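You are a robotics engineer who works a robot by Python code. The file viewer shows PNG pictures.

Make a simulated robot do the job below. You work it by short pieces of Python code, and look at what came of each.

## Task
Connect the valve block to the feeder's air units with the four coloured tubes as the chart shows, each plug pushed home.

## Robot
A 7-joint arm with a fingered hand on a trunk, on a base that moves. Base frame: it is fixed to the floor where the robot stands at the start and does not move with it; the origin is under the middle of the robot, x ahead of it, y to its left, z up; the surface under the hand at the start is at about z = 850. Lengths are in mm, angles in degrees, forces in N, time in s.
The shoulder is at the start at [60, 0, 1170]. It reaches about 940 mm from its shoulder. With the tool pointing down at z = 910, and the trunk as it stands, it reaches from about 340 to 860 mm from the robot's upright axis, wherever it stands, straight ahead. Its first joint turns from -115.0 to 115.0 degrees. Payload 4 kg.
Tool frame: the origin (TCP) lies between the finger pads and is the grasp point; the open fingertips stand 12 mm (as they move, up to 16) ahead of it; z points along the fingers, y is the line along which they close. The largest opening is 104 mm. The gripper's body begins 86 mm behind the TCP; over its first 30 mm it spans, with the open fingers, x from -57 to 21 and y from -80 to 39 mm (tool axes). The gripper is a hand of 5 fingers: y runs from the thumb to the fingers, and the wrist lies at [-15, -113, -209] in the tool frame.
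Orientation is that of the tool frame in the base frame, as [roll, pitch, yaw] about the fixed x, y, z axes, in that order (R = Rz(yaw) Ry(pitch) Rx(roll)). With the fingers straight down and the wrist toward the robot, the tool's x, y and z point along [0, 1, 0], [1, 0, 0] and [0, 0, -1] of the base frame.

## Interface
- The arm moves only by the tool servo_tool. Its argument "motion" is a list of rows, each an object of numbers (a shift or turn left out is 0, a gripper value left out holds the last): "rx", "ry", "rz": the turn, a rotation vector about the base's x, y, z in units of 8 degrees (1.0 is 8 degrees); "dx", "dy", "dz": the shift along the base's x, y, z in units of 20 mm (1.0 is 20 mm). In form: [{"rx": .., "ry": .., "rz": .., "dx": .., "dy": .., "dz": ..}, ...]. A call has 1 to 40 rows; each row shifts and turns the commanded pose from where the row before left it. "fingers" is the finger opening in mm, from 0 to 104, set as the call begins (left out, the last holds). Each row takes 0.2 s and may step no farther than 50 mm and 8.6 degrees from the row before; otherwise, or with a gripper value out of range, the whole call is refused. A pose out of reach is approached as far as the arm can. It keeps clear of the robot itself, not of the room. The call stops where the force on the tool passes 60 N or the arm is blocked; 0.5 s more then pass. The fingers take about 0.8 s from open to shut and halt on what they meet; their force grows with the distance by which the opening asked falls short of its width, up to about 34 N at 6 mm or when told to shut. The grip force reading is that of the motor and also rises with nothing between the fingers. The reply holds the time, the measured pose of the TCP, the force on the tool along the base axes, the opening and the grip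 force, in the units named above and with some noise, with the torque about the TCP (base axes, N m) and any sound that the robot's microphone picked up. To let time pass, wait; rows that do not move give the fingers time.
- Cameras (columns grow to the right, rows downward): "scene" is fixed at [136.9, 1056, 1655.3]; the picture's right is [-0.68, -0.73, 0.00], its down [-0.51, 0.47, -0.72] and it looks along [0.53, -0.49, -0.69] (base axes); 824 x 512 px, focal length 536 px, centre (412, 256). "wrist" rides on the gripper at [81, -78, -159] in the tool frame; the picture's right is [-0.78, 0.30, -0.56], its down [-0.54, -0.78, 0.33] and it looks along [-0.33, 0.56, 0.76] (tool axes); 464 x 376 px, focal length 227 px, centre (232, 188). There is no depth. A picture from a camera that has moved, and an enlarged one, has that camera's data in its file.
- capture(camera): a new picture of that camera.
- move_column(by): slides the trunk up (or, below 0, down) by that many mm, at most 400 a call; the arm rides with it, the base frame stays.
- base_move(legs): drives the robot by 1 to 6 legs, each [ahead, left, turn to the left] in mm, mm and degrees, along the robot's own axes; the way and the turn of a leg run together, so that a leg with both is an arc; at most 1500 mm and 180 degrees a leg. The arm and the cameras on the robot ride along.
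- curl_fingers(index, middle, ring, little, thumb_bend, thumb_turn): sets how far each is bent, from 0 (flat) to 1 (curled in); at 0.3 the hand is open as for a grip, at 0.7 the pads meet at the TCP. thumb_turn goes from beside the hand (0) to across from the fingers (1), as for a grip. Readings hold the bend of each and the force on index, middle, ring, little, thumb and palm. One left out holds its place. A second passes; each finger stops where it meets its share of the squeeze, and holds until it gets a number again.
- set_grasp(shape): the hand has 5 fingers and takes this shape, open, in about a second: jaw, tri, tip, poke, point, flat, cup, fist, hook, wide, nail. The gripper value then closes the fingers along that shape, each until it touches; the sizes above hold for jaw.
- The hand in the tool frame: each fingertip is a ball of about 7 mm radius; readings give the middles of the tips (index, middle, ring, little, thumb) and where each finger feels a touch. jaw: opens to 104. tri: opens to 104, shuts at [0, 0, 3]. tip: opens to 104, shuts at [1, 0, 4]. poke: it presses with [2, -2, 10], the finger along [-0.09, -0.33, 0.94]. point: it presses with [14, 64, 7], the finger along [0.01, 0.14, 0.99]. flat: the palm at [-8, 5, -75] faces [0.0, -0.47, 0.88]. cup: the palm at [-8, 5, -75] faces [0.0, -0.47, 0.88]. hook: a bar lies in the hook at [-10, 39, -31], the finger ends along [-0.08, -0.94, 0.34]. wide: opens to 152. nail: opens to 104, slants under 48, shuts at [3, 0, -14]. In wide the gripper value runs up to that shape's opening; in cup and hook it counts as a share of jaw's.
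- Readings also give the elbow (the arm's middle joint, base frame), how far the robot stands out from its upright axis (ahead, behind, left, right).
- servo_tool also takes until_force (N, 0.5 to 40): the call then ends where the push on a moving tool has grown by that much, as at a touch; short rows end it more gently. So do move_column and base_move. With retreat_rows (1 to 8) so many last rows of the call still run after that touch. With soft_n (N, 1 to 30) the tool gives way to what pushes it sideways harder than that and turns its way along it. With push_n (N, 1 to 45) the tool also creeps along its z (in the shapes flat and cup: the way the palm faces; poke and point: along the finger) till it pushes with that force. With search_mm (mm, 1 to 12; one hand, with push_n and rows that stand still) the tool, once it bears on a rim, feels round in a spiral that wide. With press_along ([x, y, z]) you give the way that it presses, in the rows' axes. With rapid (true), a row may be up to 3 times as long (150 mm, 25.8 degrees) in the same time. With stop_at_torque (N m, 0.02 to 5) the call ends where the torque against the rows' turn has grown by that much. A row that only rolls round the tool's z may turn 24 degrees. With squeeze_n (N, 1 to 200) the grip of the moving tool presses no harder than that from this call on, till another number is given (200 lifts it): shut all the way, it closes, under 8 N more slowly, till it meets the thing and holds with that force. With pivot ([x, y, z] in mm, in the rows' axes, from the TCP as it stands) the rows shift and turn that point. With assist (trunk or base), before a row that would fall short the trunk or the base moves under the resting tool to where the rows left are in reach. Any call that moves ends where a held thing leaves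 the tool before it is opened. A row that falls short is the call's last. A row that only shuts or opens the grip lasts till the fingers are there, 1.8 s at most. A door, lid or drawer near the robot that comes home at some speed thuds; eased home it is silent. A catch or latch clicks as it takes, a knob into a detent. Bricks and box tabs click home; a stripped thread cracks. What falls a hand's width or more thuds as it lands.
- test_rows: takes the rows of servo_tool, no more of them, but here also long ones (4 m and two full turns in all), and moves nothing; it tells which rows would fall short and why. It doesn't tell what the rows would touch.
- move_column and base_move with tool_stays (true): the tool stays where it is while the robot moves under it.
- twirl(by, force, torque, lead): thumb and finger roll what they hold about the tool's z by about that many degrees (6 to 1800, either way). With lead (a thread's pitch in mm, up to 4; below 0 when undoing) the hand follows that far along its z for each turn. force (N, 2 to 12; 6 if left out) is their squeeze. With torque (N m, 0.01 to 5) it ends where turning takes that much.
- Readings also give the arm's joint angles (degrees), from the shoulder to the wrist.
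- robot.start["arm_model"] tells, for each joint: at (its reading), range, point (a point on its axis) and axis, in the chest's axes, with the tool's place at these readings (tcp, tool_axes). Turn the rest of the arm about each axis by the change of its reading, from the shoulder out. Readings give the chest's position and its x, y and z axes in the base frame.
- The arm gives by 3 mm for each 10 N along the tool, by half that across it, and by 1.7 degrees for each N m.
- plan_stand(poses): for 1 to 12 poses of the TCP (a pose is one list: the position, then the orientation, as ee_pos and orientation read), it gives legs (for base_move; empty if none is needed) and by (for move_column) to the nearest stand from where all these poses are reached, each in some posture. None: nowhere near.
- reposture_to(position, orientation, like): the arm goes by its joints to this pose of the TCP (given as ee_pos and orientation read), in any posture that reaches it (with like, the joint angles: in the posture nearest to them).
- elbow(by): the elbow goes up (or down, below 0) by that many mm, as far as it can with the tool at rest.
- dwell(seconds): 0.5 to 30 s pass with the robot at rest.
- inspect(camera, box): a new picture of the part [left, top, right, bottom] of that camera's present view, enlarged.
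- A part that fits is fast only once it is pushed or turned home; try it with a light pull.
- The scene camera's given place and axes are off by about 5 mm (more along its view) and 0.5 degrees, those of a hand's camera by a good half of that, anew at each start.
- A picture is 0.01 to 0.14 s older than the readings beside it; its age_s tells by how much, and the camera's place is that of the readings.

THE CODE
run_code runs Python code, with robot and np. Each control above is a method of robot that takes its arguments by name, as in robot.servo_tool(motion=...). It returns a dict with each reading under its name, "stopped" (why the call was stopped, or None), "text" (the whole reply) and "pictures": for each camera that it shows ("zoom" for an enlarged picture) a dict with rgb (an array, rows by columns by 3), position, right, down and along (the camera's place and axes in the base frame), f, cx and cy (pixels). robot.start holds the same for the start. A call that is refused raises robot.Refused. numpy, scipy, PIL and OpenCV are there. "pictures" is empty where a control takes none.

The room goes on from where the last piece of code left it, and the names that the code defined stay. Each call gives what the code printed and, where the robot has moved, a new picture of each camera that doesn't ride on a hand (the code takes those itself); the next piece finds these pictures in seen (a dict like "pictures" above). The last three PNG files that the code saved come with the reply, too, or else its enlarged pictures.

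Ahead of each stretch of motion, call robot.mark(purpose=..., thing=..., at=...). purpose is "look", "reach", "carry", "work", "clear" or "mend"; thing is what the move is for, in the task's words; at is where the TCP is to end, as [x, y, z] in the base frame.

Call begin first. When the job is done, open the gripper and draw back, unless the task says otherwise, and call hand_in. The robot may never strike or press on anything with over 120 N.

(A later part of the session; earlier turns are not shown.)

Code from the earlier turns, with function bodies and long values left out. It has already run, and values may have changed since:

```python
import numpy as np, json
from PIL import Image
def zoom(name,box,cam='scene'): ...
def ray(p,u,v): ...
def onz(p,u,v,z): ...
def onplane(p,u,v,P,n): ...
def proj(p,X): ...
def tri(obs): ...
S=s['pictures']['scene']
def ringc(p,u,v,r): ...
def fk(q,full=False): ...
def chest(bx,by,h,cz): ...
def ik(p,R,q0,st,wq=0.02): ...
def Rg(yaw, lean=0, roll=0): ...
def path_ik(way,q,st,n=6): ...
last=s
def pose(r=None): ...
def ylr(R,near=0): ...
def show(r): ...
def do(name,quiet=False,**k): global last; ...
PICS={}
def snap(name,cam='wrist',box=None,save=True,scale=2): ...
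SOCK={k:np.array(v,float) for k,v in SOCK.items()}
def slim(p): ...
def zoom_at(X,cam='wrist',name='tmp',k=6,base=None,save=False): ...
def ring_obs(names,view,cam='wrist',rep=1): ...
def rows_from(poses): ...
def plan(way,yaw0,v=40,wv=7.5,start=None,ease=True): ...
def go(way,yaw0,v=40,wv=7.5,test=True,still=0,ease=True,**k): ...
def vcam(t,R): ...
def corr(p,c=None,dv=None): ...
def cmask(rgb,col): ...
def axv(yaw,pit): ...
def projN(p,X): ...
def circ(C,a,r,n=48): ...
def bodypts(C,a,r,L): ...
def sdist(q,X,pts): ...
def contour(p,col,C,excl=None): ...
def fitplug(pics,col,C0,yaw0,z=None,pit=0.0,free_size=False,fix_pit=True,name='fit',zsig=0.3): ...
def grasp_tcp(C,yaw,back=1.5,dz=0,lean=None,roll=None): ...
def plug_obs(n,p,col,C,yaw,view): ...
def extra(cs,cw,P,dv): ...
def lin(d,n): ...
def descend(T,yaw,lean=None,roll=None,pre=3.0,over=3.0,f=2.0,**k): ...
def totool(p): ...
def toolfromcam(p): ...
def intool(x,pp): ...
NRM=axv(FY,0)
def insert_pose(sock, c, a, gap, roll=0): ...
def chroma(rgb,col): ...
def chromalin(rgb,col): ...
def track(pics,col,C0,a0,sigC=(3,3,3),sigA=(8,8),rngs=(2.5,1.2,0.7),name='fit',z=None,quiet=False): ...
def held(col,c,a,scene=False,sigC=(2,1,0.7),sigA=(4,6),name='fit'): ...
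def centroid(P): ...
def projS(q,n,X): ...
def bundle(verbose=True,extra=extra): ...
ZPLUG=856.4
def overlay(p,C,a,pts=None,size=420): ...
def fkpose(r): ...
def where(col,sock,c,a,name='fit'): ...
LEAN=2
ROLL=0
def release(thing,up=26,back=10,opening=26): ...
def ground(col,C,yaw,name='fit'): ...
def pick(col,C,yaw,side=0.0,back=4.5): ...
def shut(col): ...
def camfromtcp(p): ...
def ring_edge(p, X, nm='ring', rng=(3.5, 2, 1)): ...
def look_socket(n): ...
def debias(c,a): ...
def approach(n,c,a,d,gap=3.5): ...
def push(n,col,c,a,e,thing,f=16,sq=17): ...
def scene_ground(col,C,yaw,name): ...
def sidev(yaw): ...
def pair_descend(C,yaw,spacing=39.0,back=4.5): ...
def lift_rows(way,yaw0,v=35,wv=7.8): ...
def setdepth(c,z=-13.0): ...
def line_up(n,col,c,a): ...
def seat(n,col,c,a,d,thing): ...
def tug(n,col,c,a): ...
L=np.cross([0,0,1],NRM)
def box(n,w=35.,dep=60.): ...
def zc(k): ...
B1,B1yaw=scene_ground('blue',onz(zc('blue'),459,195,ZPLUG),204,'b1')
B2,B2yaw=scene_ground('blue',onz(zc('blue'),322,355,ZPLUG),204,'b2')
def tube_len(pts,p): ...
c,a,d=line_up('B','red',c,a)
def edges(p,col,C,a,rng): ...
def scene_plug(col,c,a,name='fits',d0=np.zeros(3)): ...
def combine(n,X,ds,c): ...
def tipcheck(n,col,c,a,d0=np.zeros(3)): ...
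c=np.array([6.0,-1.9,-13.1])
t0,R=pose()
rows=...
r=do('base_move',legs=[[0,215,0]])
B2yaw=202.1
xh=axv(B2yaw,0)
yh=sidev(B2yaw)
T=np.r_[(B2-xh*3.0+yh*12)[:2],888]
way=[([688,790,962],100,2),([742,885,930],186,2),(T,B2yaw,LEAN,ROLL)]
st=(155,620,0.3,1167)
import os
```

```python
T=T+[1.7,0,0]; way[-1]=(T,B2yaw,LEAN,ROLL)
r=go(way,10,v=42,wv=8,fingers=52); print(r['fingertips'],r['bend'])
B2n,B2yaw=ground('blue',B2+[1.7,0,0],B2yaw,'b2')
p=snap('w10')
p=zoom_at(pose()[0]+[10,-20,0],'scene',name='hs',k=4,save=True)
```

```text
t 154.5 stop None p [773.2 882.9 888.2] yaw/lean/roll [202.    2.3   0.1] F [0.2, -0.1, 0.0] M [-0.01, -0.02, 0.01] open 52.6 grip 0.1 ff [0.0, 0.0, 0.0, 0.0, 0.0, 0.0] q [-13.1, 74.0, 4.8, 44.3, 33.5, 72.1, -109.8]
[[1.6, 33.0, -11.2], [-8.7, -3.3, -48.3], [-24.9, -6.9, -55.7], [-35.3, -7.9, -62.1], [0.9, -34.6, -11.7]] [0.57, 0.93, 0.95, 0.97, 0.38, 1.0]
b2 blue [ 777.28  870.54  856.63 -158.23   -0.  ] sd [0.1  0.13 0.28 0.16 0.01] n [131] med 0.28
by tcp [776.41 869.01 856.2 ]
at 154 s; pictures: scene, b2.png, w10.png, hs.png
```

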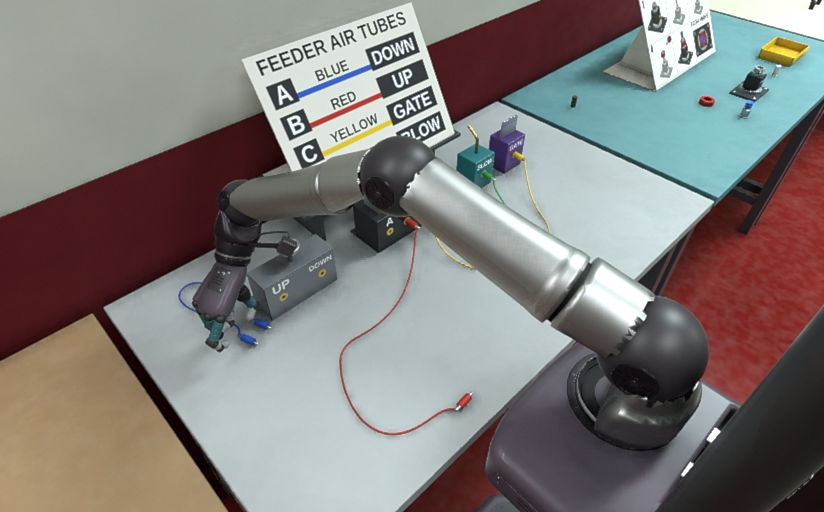

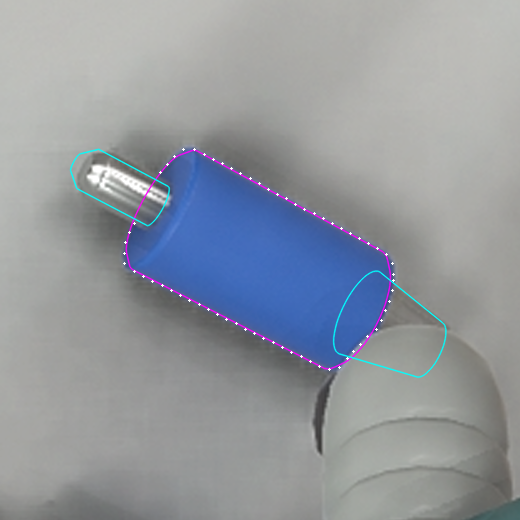

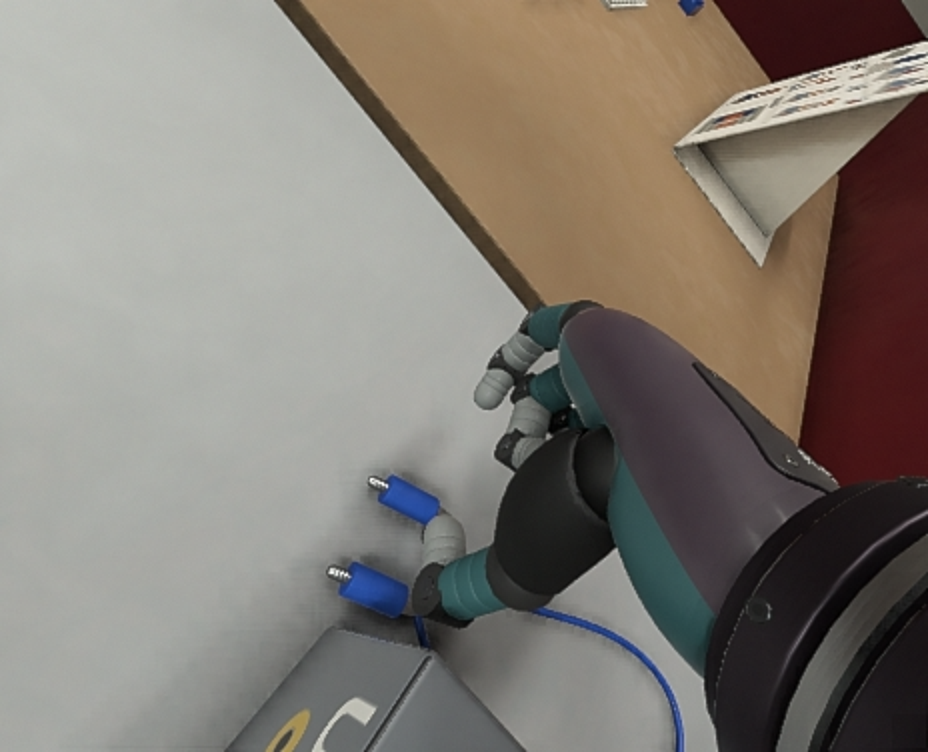

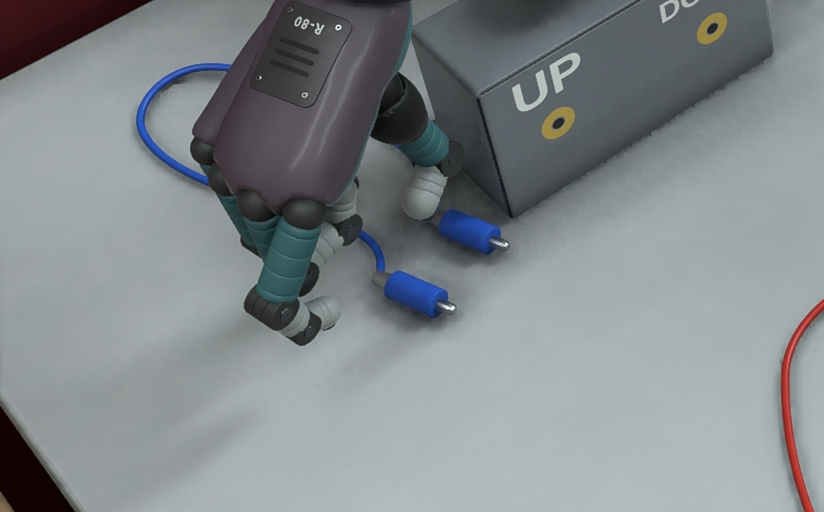

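```python
pw=zoom_at(pose()[0]+pose()[1]@np.array([0,-45,-15]),name='h1',k=5,save=True)
ps=zoom_at(pose()[0]+pose()[1]@np.array([0,-45,-15]),'scene',name='h1s',k=12,save=True)
```

```text
at 154 s; pictures: h1.png, h1s.png
```

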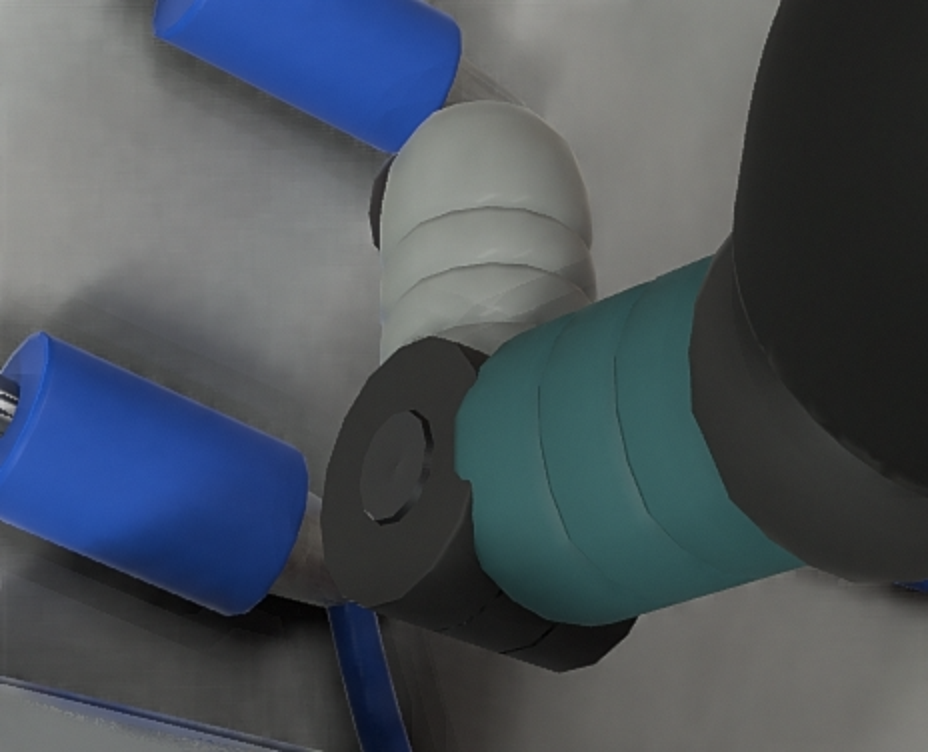

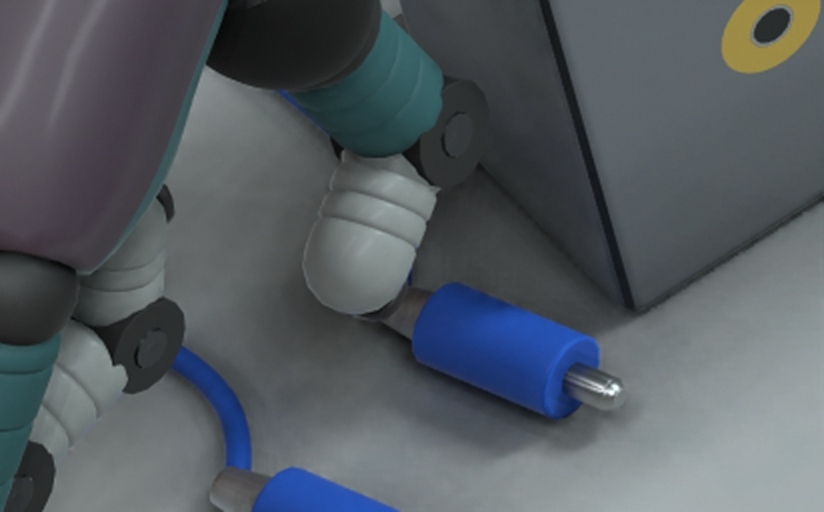

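```python
t,R=pose(); a_=corr(camfromtcp(PICS['h1'])); b_=corr(PICS['h1s']); off=B2n-B2; off[2]=0; b_['position']=b_['position']+off; print(off)
for n,u,v in [('thIP',(394,467),(458,135)),('thball',(486,200),(358,265))]:
    X,e=tri([(a_,u[0]/2,u[1]/2),(b_,)+v]); print(n,R.T@(X-t),e)
B1n,B1yaw=ground('blue',B1+off,B1yaw,'b1')
xh=axv(B2yaw,0); yh=sidev(B2yaw)
print('B2',(B2n-t)@xh,(B2n-t)@yh,'B1',(B1n-t)@xh,(B1n-t)@yh)
```

```text
[ 3.32 -2.63  0.  ]
thIP [  6.02 -55.02 -20.81] [array([-0.4, -0. ]), array([-0.3, -0.1])]
thball [  0.58 -33.85 -10.94] [array([-1.6, -0.2]), array([-1.5, -0.7])]
b1 blue [ 792.8   833.02  856.83 -157.75   -0.  ] sd [0.12 0.09 0.28 0.18 0.01] n [130] med 0.54
by tcp [791.93 831.48 856.34]
B2 2.1681300985489953 -14.094421551031305 B1 1.6780173452858695 -54.69691123901052
at 154 s; pictures: b1.png
```

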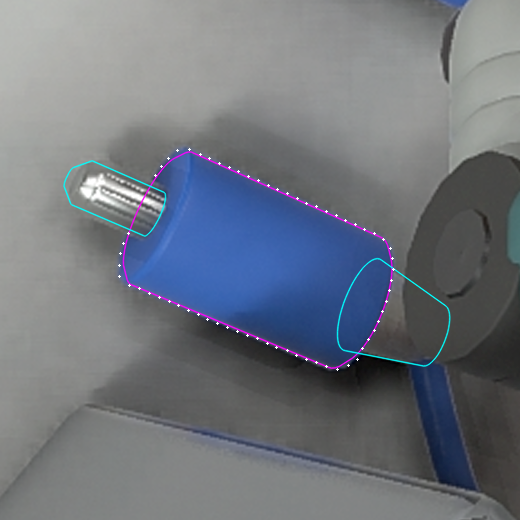

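```python
T=np.r_[(B2n-xh*4.0+yh*16.0)[:2],853.6]
rows=plan([(T+[0,0,12],B2yaw,LEAN,ROLL),(T+[0,0,3],B2yaw,LEAN,ROLL)],202,v=9,wv=3,ease=False)+lin([0,0,-3],2)
r=do('servo_tool',motion=rows,until_force=3.0); print(T,r.get('touch'))
if abs(pose()[0][2]-T[2])<2.5:
    r=do('servo_tool',motion=lin(yh*5,1)+lin(yh*10+[0,0,-2],2),fingers=25); print(r['fingertips'])
    t,R=pose(); B2n2,B2yaw2=ground('blue',t+R@np.array([4,-10,-5]),B2yaw,'b2')
p=zoom_at(pose()[0]+[0,-20,10],name='h1',k=2.5,save=True)
p=zoom_at(pose()[0]+[0,-20,10],'scene',name='hs',k=7,save=True)
```

```text
Traceback (most recent call last):
  File "code80", line 4, in <module>
    r=do('servo_tool',motion=rows,until_force=3.0); print(T,r.get('touch'))
  File "code8", line 17, in do
    r=getattr(robot,name)(**k); last=r; LOG.append((name,k,r))
Refused: the rows must be a list of 1 to 40 entries
at 154 s; pictures: none, as the robot has not moved
```

```python
_plan=plan
def plan(way,yaw0,v=40,wv=7.5,start=None,ease=True):
    a0=ylr((start or pose())[1],yaw0)[0]; ys=[a0]+[w_[1] for w_ in way]
    assert np.abs(np.diff(ys)).max()<130, ys
    return _plan(way,yaw0,v,wv,start,ease)
B2yaw%=360
rows=plan([(T+[0,0,12],B2yaw,LEAN,ROLL),(T+[0,0,3],B2yaw,LEAN,ROLL)],202,v=9,wv=3,ease=False)+lin([0,0,-3],2); print(len(rows))
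r=do('servo_tool',motion=rows,until_force=3.0); print(T,r.get('touch'))
if abs(pose()[0][2]-T[2])<2.5:
    r=do('servo_tool',motion=lin(yh*5,1)+lin(yh*10+[0,0,-2],2),fingers=25); print(r['fingertips'])
    t,R=pose(); B2n2,B2yaw2=ground('blue',t+R@np.array([4,-10,-5]),B2yaw,'b2')
p=zoom_at(pose()[0]+[0,-20,10],name='h1',k=2.5,save=True)
p=zoom_at(pose()[0]+[0,-20,10],'scene',name='hs',k=7,save=True)
```

```text
6
t 156.5 stop None p [776.2 887.1 852.1] yaw/lean/roll [201.8   1.8   0.1] F [-0.9, 0.3, -0.1] M [-0.02, 0.03, 0.0] open 52.6 grip 0.1 ff [0.1, 0.0, 0.1, 0.1, 0.1, 0.0] q [-13.7, 78.2, 3.6, 41.7, 35.2, 70.7, -111.6]
[774.19 885.35 853.6 ] None
t 157.6 stop None p [770.  901.2 850.2] yaw/lean/roll [201.8   1.8   0.1] F [-0.3, -1.0, -0.7] M [-0.01, -0.01, 0.02] open 24.9 grip 0.1 ff [0.1, 0.1, 0.0, 0.0, 0.0, 0.0] q [-14.9, 78.2, 4.0, 42.4, 35.3, 69.3, -110.9]
[[2.5, 16.3, -14.6], [-8.7, -3.3, -48.3], [-24.9, -6.9, -55.7], [-35.9, -8.4, -63.3], [2.0, -20.7, -16.3]]
b2 blue [ 770.18  894.71  856.58 -164.2    -0.  ] sd [0.11 0.18 0.27 0.2  0.01] n [102] med 0.2
by tcp [770.67 894.21 857.26]
at 158 s; pictures: scene, b2.png, h1.png, hs.png
```

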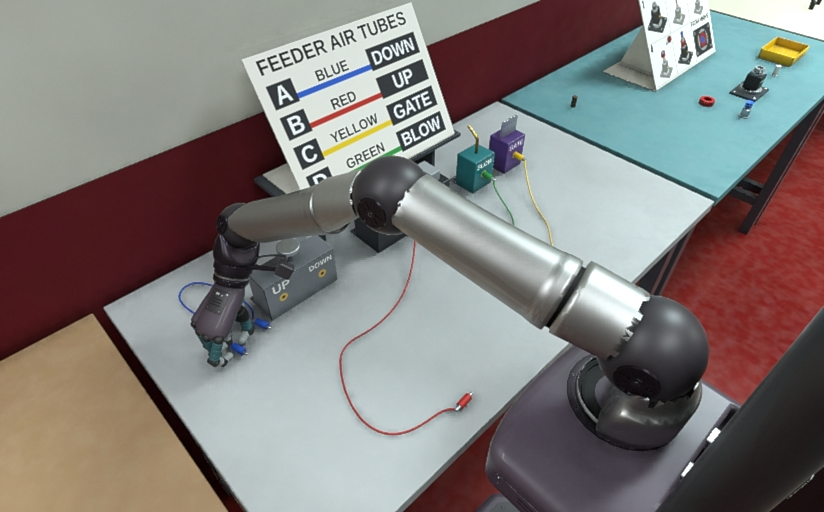

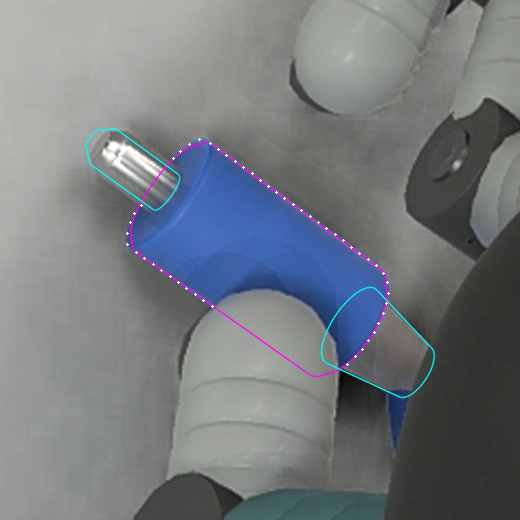

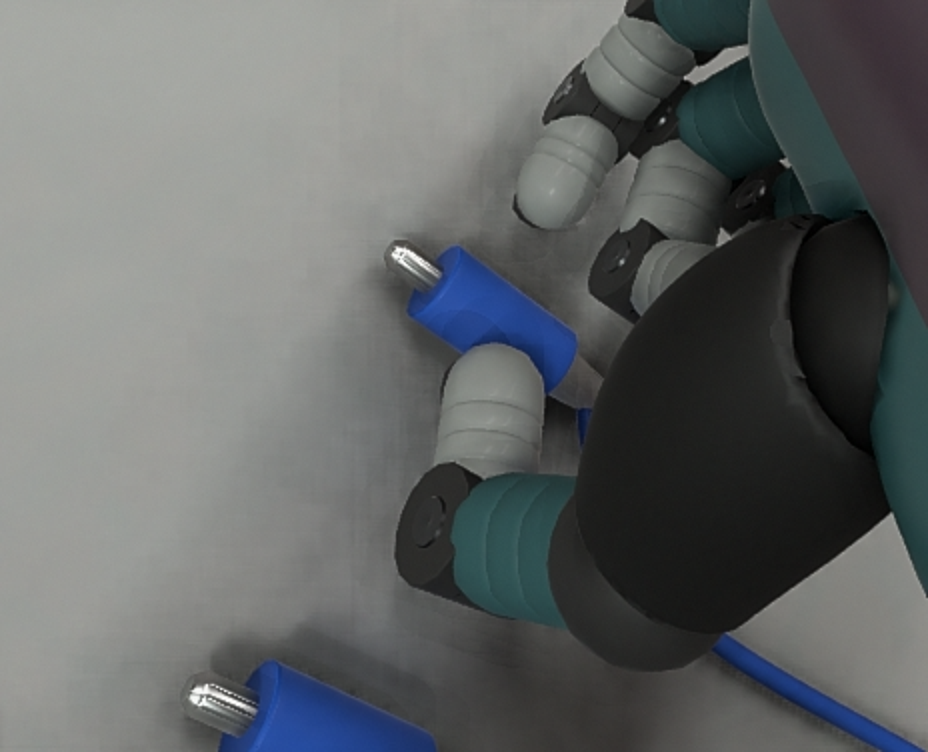

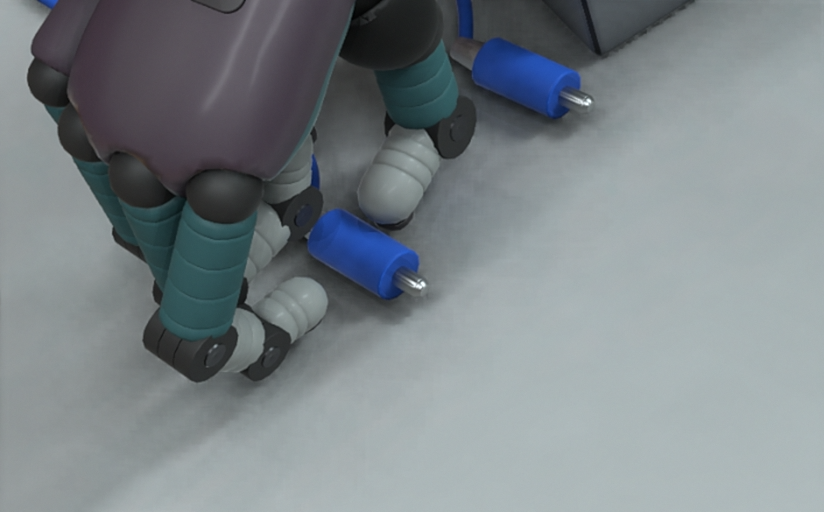

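```python
yw=B2yaw2%360; T=grasp_tcp(B2n2,yw,back=4.5)+0.5*sidev(yw); print(T)
rows=plan([(T+[0,0,5.5],yw,LEAN,ROLL),(T+[0,0,3],yw,LEAN,ROLL)],202,v=4,wv=3,ease=False)+lin([0,0,-7],9)
r=do('servo_tool',motion=rows,until_force=3.0); print(r.get('touch'))
if abs(pose()[0][2]-T[2])<2.5 and r['stopped']:
    c,a=shut('blue')
```

```text
[776.38 897.59 842.52]
t 160.6 stop stopped in row 11: the force on the tool changed by as much as was asked; the commanded pose now lies on the row's line, as far along as the tool got p [777.  898.  841.7] yaw/lean/roll [195.7   2.    0.1] F [-1.1, -0.1, 0.6] M [0.04, 0.04, 0.02] open 25.2 grip 0.0 ff [0.9, 0.1, 0.0, 0.0, 0.0, 0.1] q [-14.1, 78.0, 4.1, 44.3, 36.8, 65.1, -107.8]
[[6.1, 16.3, -6.8], None, None, None, None]
t 162.6 stop None p [776.6 897.5 841.2] yaw/lean/roll [195.7   2.    0.1] F [1.0, -0.3, 2.7] M [0.02, 0.03, 0.02] open 9.7 grip 8.5 ff [9.5, 0.0, 0.0, 0.0, 7.3, 0.0] q [-14.0, 77.9, 4.2, 44.6, 36.8, 64.9, -108.0]
[[3.9, 10.0, -14.8], [-9.5, -4.2, -56.3], [-24.5, -6.7, -62.9], [-35.9, -7.4, -69.1], [2.5, -13.7, -14.5]] [[3.4, 7.9, -13.5], None, None, None, [2.6, -8.2, -15.1]]
fit blue [ 769.78  894.22  858.46 -162.26   -0.19] sd [0.14 0.23 0.33 0.44 0.49] n [106] med 0.34
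in tool [  7.51  -2.28 -14.7 ] [-2.1   2.22]
at 163 s; pictures: scene, fit.png
```

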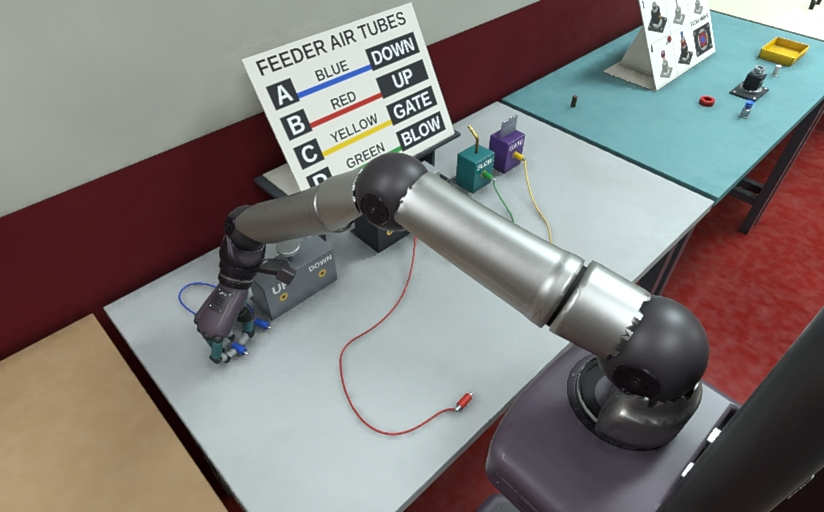

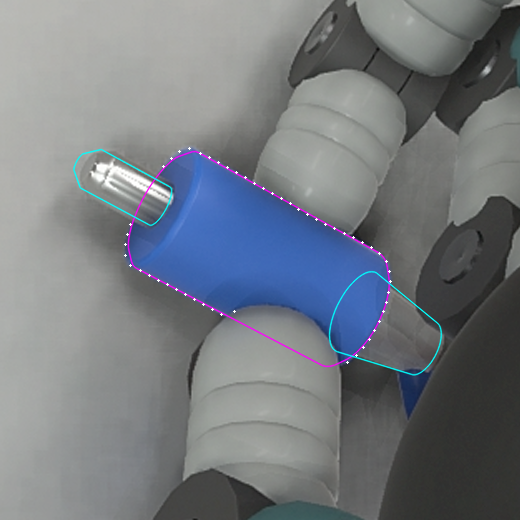

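```python
t0,R=pose()
PA=insert_pose(SOCK['A']+[1.7,0,0],np.array([c[0]-0.5,-1.7,-13]),axv(-0.7,3),72); print(PA)
way1=[(t0+[-18,2,50],190,2),([660,880,1010],150,2),([560,845,1140],110,2),([512,775,1175],85,2)]
rows1=lift_rows(way1,196,v=42,wv=8); print(len(rows1),robot.test_rows(motion=rows1)['text'])
def coarse(way):
    ps=[pose()]+[(np.array(w_[0],float),Rg(w_[1],w_[2])) for w_ in way]; return rows_from(ps)
way2=[([560,640,1100],48,2.5),([665,525,920],8,3),PA]
R2,R2yaw=scene_ground('red',onz(corr(dict(S,cam='scene')),464,401,ZPLUG),-88,'r2')
print(robot.test_rows(motion=coarse(way1+way2+[([773,507,880],0,3),([700,800,880],20,2),([770,688,880],0,3),([600,680,930],-40,2),(R2+[0,7,20],R2yaw,2),(R2+[0,7,-14],R2yaw,2),([690,778,890],0,3),([768,778,880],0,3)]))['text'])
```

```text
(array([693.1 , 505.53, 880.31]), np.float64(0.6209593733070043), np.float64(3.000223498670426), 0)
18 every row is in reach
fingertips at the last pose, as now bent (base frame): [[521.0, 777.0, 1190.0], [505.0, 764.0, 1231.0], [502.0, 748.0, 1239.0], [501.0, 737.0, 1243.0], [498.0, 777.0, 1191.0]]
r2 red [418.49 669.31 856.4  -84.26   0.  ] sd [0.07 0.14 0.01 0.33 0.01] n [121] med 0.06
every row is in reach
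fingertips at the last pose, as now bent (base frame): [[770.0, 768.0, 895.0], [755.0, 782.0, 936.0], [738.0, 784.0, 943.0], [727.0, 784.0, 948.0], [768.0, 791.0, 896.0]]
at 163 s; pictures: scene, r2.png
```

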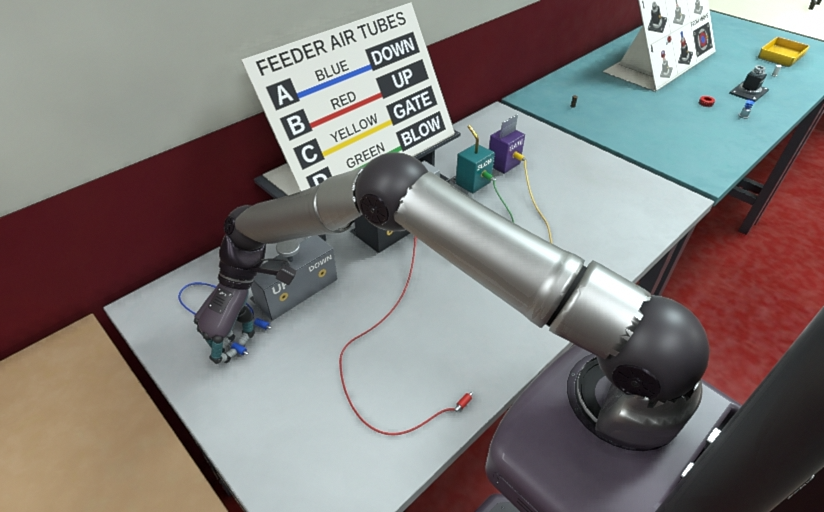

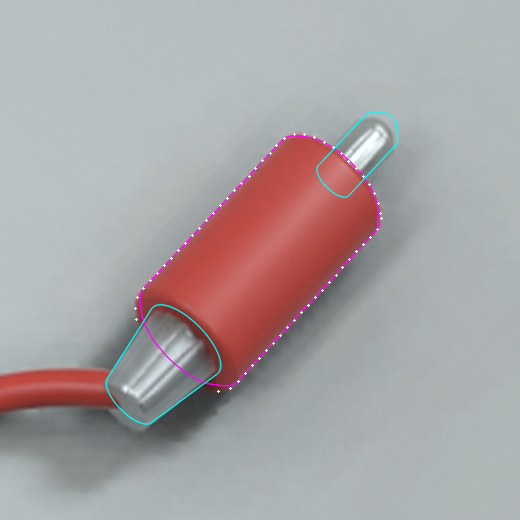

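```python
def halve(rows): return [{k:v/2 for k,v in r_.items()} for r_ in rows for _ in (0,1)]
rows=rows1[:-6]+halve(rows1[-6:-1])+rows1[-1:]
robot.mark(purpose='carry',thing='blue tube, first plug to A',at=[774,507,880])
r=do('servo_tool',motion=rows,squeeze_n=11,fingers=0)
print(r['fingertips'],r.get('touch'))
p=zoom_at([740,820,860],'scene',name='hs',k=4,save=True)
p=snap('w11')
```

```text
t 168.0 stop None p [ 511.6  775.  1176.3] yaw/lean/roll [85.09  1.7  -0.4 ] F [-0.1, 0.1, 0.9] M [0.0, 0.01, 0.04] open 8.2 grip 10.3 ff [10.4, 0.0, 0.0, 0.1, 10.3, 0.0] q [-57.2, -17.0, -15.4, 126.1, -40.9, 48.9, 69.0]
[[3.9, 10.0, -14.8], [-9.0, -1.6, -58.7], [-25.8, -4.1, -66.1], [-37.0, -4.9, -69.9], [2.5, -13.7, -14.5]] [[3.7, 6.7, -14.3], None, None, None, [3.1, -8.2, -15.1]]
at 169 s; pictures: scene, hs.png, w11.png
```

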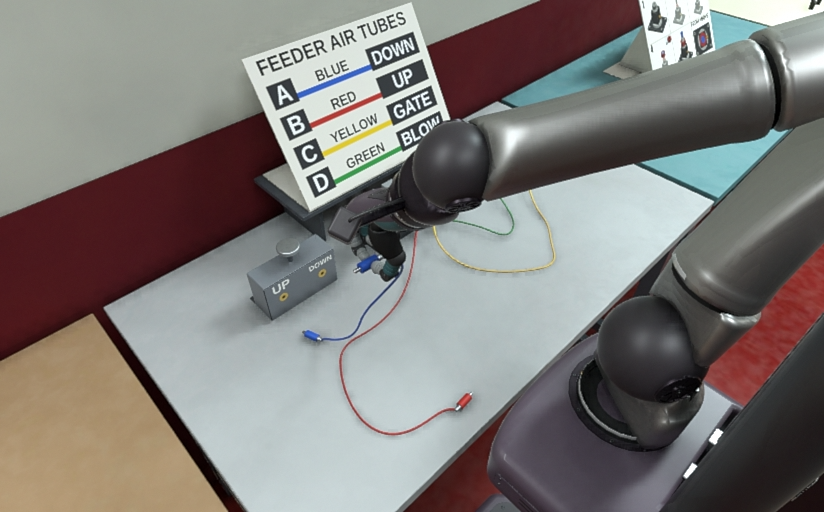

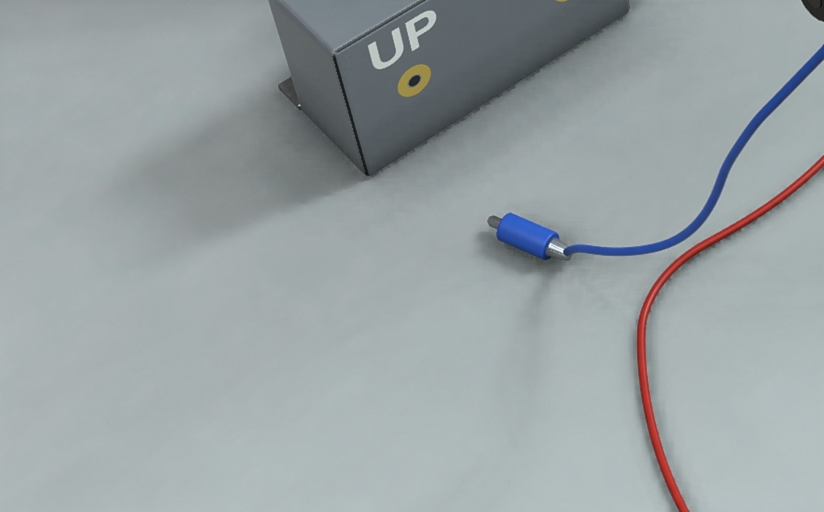

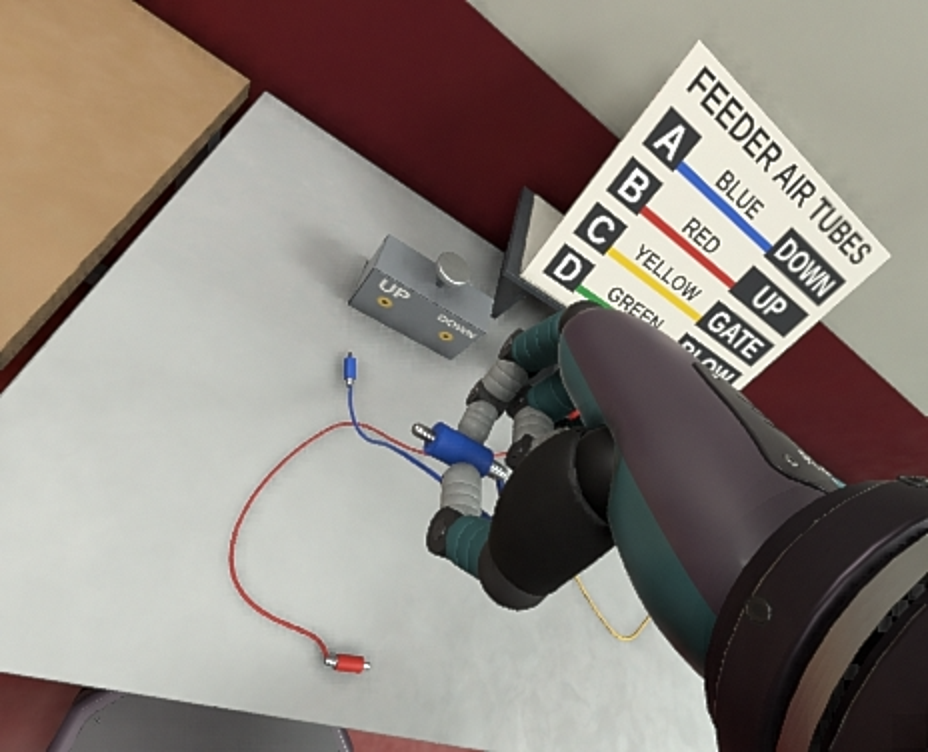

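```python
B1,B1yaw=scene_ground('blue',onz(corr(PICS['hs']),527,236,ZPLUG),25,'b1')
way2=[([565,655,1085],50,2.5),([668,528,920],8,3),PA]
rows2=plan(way2,85,v=42,wv=8); print(len(rows2),robot.test_rows(motion=rows2)['text'])
print(robot.test_rows(motion=coarse(way2+[([773,507,880],0,3),([760,507,910],0,3),(B1+[0,0,20],B1yaw,2),(B1+[0,0,-14],B1yaw,2),([690,688,885],0,3),([770,688,880],0,3),([600,680,930],-40,2),(R2+[0,7,20],R2yaw,2),(R2+[0,7,-14],R2yaw,2),([690,778,890],0,3),([768,778,880],0,3)]))['text'])
st=(158.5,614.6,0.5,1167)
q=path_ik([(pose()[0],85,2)]+[(w_[0],w_[1],w_[2]) for w_ in way2]+[([773,507,880],0,3),([770,688,880],0,3),(R2+[0,7,20],R2yaw,2)],np.array(last['joint angles']),st)
```

```text
b1 blue [701.49 779.68 856.4   21.     0.  ] sd [0.13 0.08 0.01 0.35 0.01] n [121] med 0.08
13 every row is in reach
fingertips at the last pose, as now bent (base frame): [[695.0, 495.0, 894.0], [680.0, 507.0, 938.0], [663.0, 509.0, 944.0], [651.0, 509.0, 948.0], [693.0, 518.0, 895.0]]
every row is in reach
fingertips at the last pose, as now bent (base frame): [[770.0, 768.0, 893.0], [755.0, 779.0, 938.0], [738.0, 781.0, 944.0], [726.0, 782.0, 947.0], [768.0, 791.0, 894.0]]
[565, 655, 1085] 50 2.5 q [-44.  -1. -23. 131. -52.  41. 100.] err 0.0 elbow [ 213.  609. 1517.]
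[668, 528, 920] 8 3 q [-23.  45. -26. 108. -38.  32. 122.] err 0.0 elbow [ 443.  714. 1416.]
[693.1  505.53 880.31] 0.6209593733070043 3.000223498670426 q [-18.  54. -24.  99. -34.  34. 123.] err 0.0 elbow [ 484.  704. 1375.]
[773, 507, 880] 0 3 q [-13.  60. -19.  80. -30.  45. 117.] err 0.0 elbow [ 513.  682. 1341.]
[770, 688, 880] 0 3 q [-28.  63. -15.  73. -26.  59. 127.] err 0.0 elbow [ 491.  763. 1327.]
[418.49 676.31 876.4 ] -84.25791706670661 2 q [-33.  45. -18. 123.  22.  54. 172.] err 0.0 elbow [ 422.  751. 1416.]
at 169 s; pictures: scene, b1.png
```

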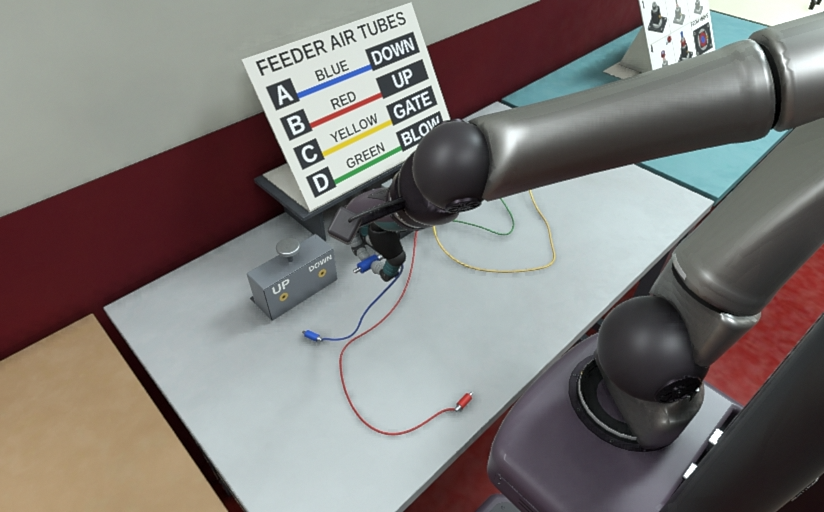

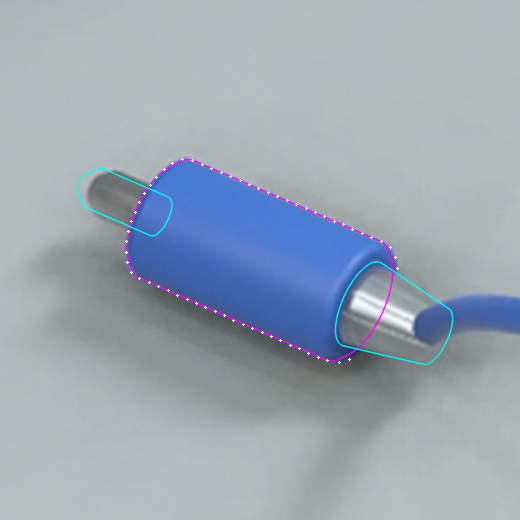

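```python
r=do('servo_tool',motion=rows2)
def line_up(n,col,c,a):
    c1,a1=held(col,np.array([c[0]-0.3,-2.1,-13.7]),axv(-0.5,4),name='fit1'); c1,a1=debias(c1,a1); c1=setdepth(c1,0.7*-13.0+0.3*c1[2]); print('plug',c1,a1)
    X=look_socket(n); ds=scene_plug(col,c1,a1,d0=-(X-SOCK[n])); d=combine(n,X,ds,c1); return c1,a1,d
c,a,d=line_up('A','blue',c,a)
print(pose()[0]-PA[0])
```

```text
t 172.0 stop None p [692.2 505.6 877.7] yaw/lean/roll [0.61 3.2  0.2 ] F [-0.5, -0.3, 0.7] M [0.01, 0.01, -0.02] open 8.2 grip 10.9 ff [10.3, 0.0, 0.0, 0.0, 10.3, 0.0] q [-18.9, 54.3, -25.2, 98.6, -31.5, 33.3, 121.6]
fit1 blue [697.96 509.68 891.81   2.71  -2.56] sd [0.21 0.24 0.45 1.27 2.5 ] n [104] med 0.23
in tool [  7.87  -2.51 -14.23] axis yaw/pitch in tool [-2.1  5.7] tip [ 30.69  -3.34 -11.95] tip in base [720.86 510.76 890.78]
plug [  7.31  -1.97 -13.03] [ 1.   -0.05  0.05]
A by tcp [ 1.75 -0.94  0.  ] by cam [0.36 0.92 0.  ]
fits blue [695.49 507.48 889.94   2.6   -0.65] sd [0.65 0.61 0.84 1.02 1.25] n [73] med 0.43
scene shift [-3.26 -0.11 -1.18]
delta [-2.32  0.39 -0.69]
[-0.9   0.07 -2.61]
at 173 s; pictures: scene, fit1.png, ring.png, fits.png
```

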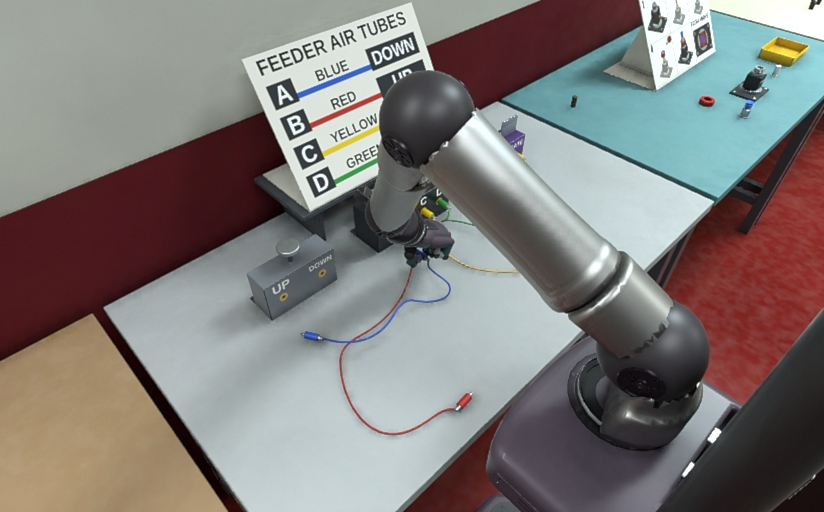

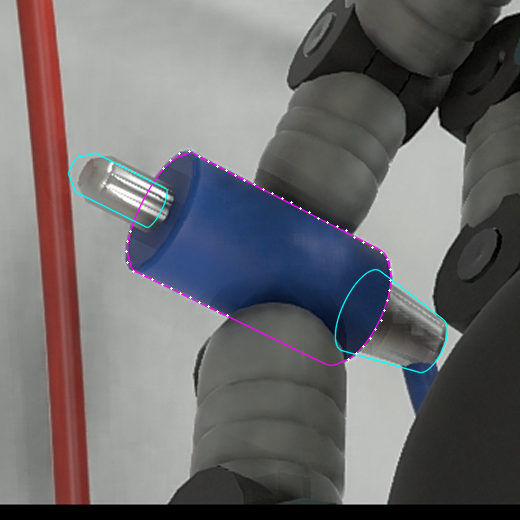

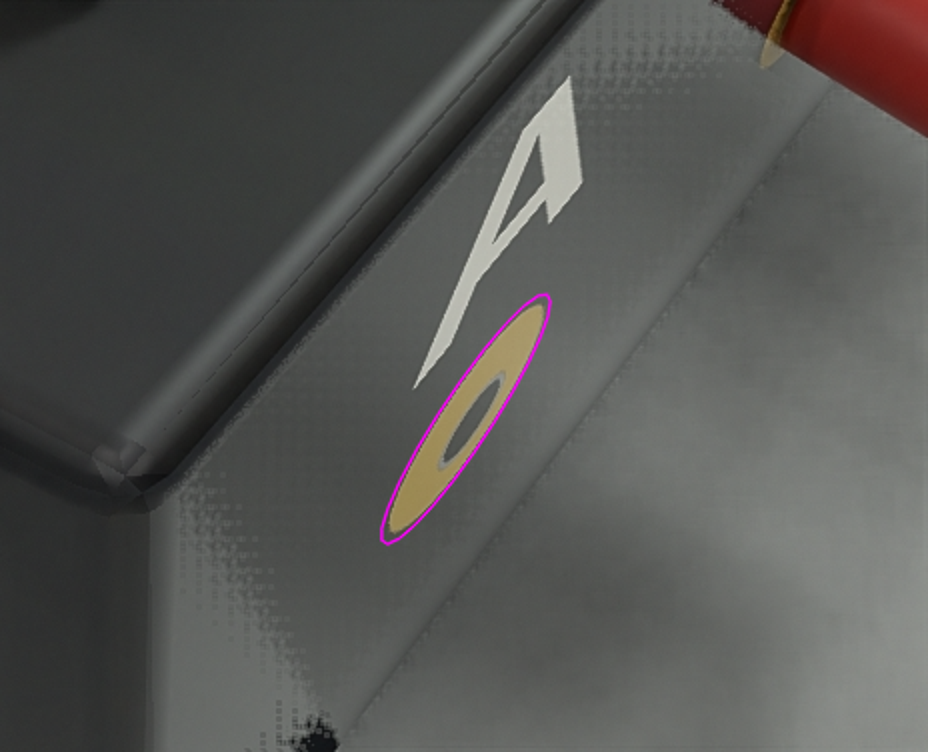

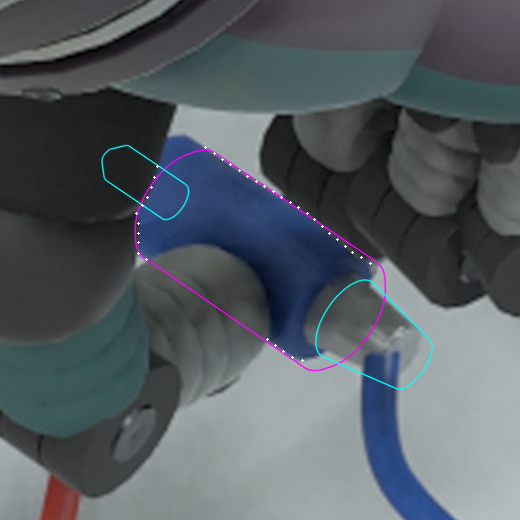

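```python
d=np.array([-1.8,0.6,-0.6])
r=approach('A',c,a,d,gap=4); e=tipcheck('A','blue',c,a,d0=np.array([-1.0,0.3,-0.3]))
p=zoom_at(pose()[0]+[0,-15,12],name='h1',k=2.5,save=True)
```

```text
t 174.3 stop None p [759.4 506.2 882.6] yaw/lean/roll [-1.5  3.   0. ] F [-2.8, 0.2, 0.1] M [-0.01, -0.02, -0.08] open 7.1 grip 11.1 ff [10.8, 0.0, 0.0, 0.0, 10.8, 0.1] q [-13.7, 59.1, -20.9, 82.4, -28.3, 44.0, 116.6]
fits blue [764.26 508.11 895.31   1.56   1.  ] sd [0.69 0.58 0.8  0.91 1.16] n [93] med 0.19
scene shift [-1.81  0.11 -0.68]
tip vs socket (along,left,up): reading [-3.63 -0.92  2.38] cam [-5.42 -0.87  2.26] fk [-3.43 -1.55  2.85] with scene [-5.58 -0.76  1.64]
at 174 s; pictures: scene, fits.png, h1.png
```

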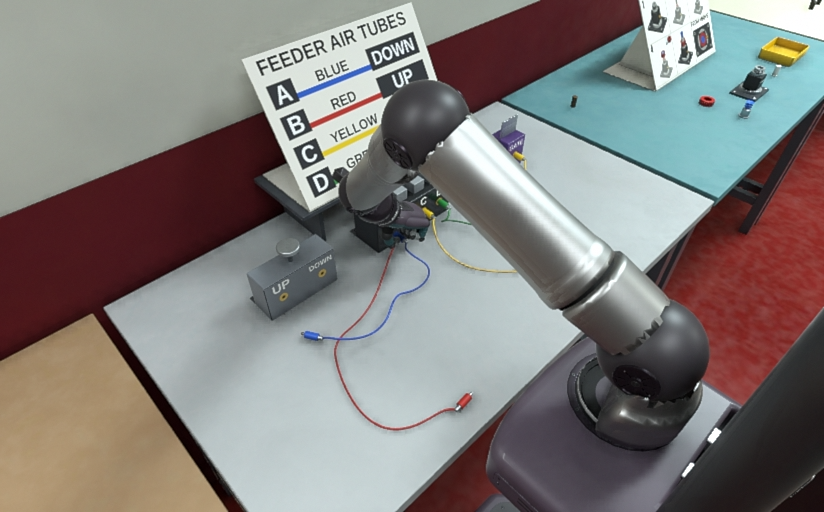

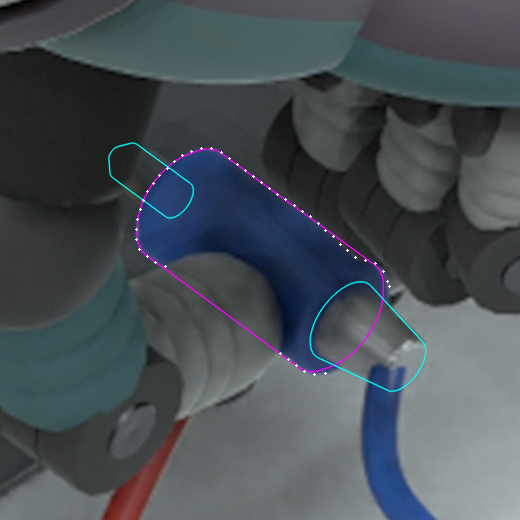

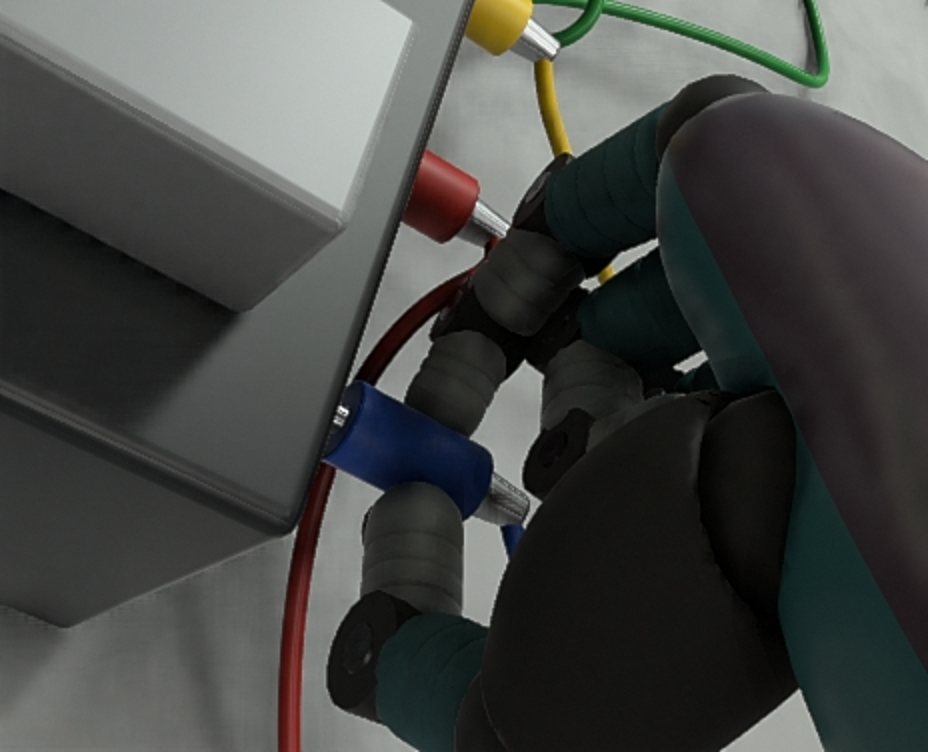

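```python
t,R=pose(); d=np.array([-1.9,0.2,-0.6])
P=insert_pose(SOCK['A']-d,c,a,4.5,roll=-11); print(P,t)
r=go([P],0,v=10,wv=4,still=2); print(r.get('mean force'))
c1,a1=held('blue',c+[0.3,-0.4,-0.8],a,name='fit1'); c1,a1=debias(c1,a1); c1=setdepth(c1,-13.0); print(c1,a1,c,a)
e=tipcheck('A','blue',c,a,d0=np.array([-1.5,0.2,-0.4]))
p=zoom_at(pose()[0]+[0,-15,12],name='h1',k=2.5,save=True)
```

```text
(array([760.45, 504.32, 881.43]), np.float64(-1.4303609759521847), np.float64(3.4299362458493983), -11) [759.4 506.2 882.6]
t 175.6 stop None p [760.3 504.7 880.7] yaw/lean/roll [ -1.42   3.36 -10.68] F [-0.6, 0.5, -0.5] M [-0.03, -0.01, -0.05] open 7.0 grip 10.8 ff [10.8, 0.1, 0.1, 0.0, 11.0, 0.1] q [-21.2, 64.2, -27.1, 80.7, -32.2, 47.9, 124.2]
[-0.7, -0.14, -0.41]
fit1 blue [766.36 507.78 895.25   0.39  -0.93] sd [0.36 0.43 0.53 1.83 2.3 ] n [72] med 0.32
in tool [  7.3   -2.44 -13.53] axis yaw/pitch in tool [-1.84  3.98] tip [ 30.18  -3.18 -11.94] tip in base [789.3  507.94 894.88]
[  7.11  -2.26 -13.  ] [ 1.   -0.04  0.02] [  7.31  -1.97 -13.03] [ 1.   -0.05  0.05]
fits blue [765.92 508.73 893.87   1.53   0.03] sd [0.73 0.6  0.83 1.   1.23] n [26] med 0.1
scene shift [-1.02 -0.24  0.33]
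tip vs socket (along,left,up): reading [-2.73  0.07 -0.14] cam [-3.33 -1.61  1.17] fk [-1.39 -1.39  1.84] with scene [-3.85 -0.16  0.22]
at 176 s; pictures: scene, fit1.png, fits.png, h1.png
```

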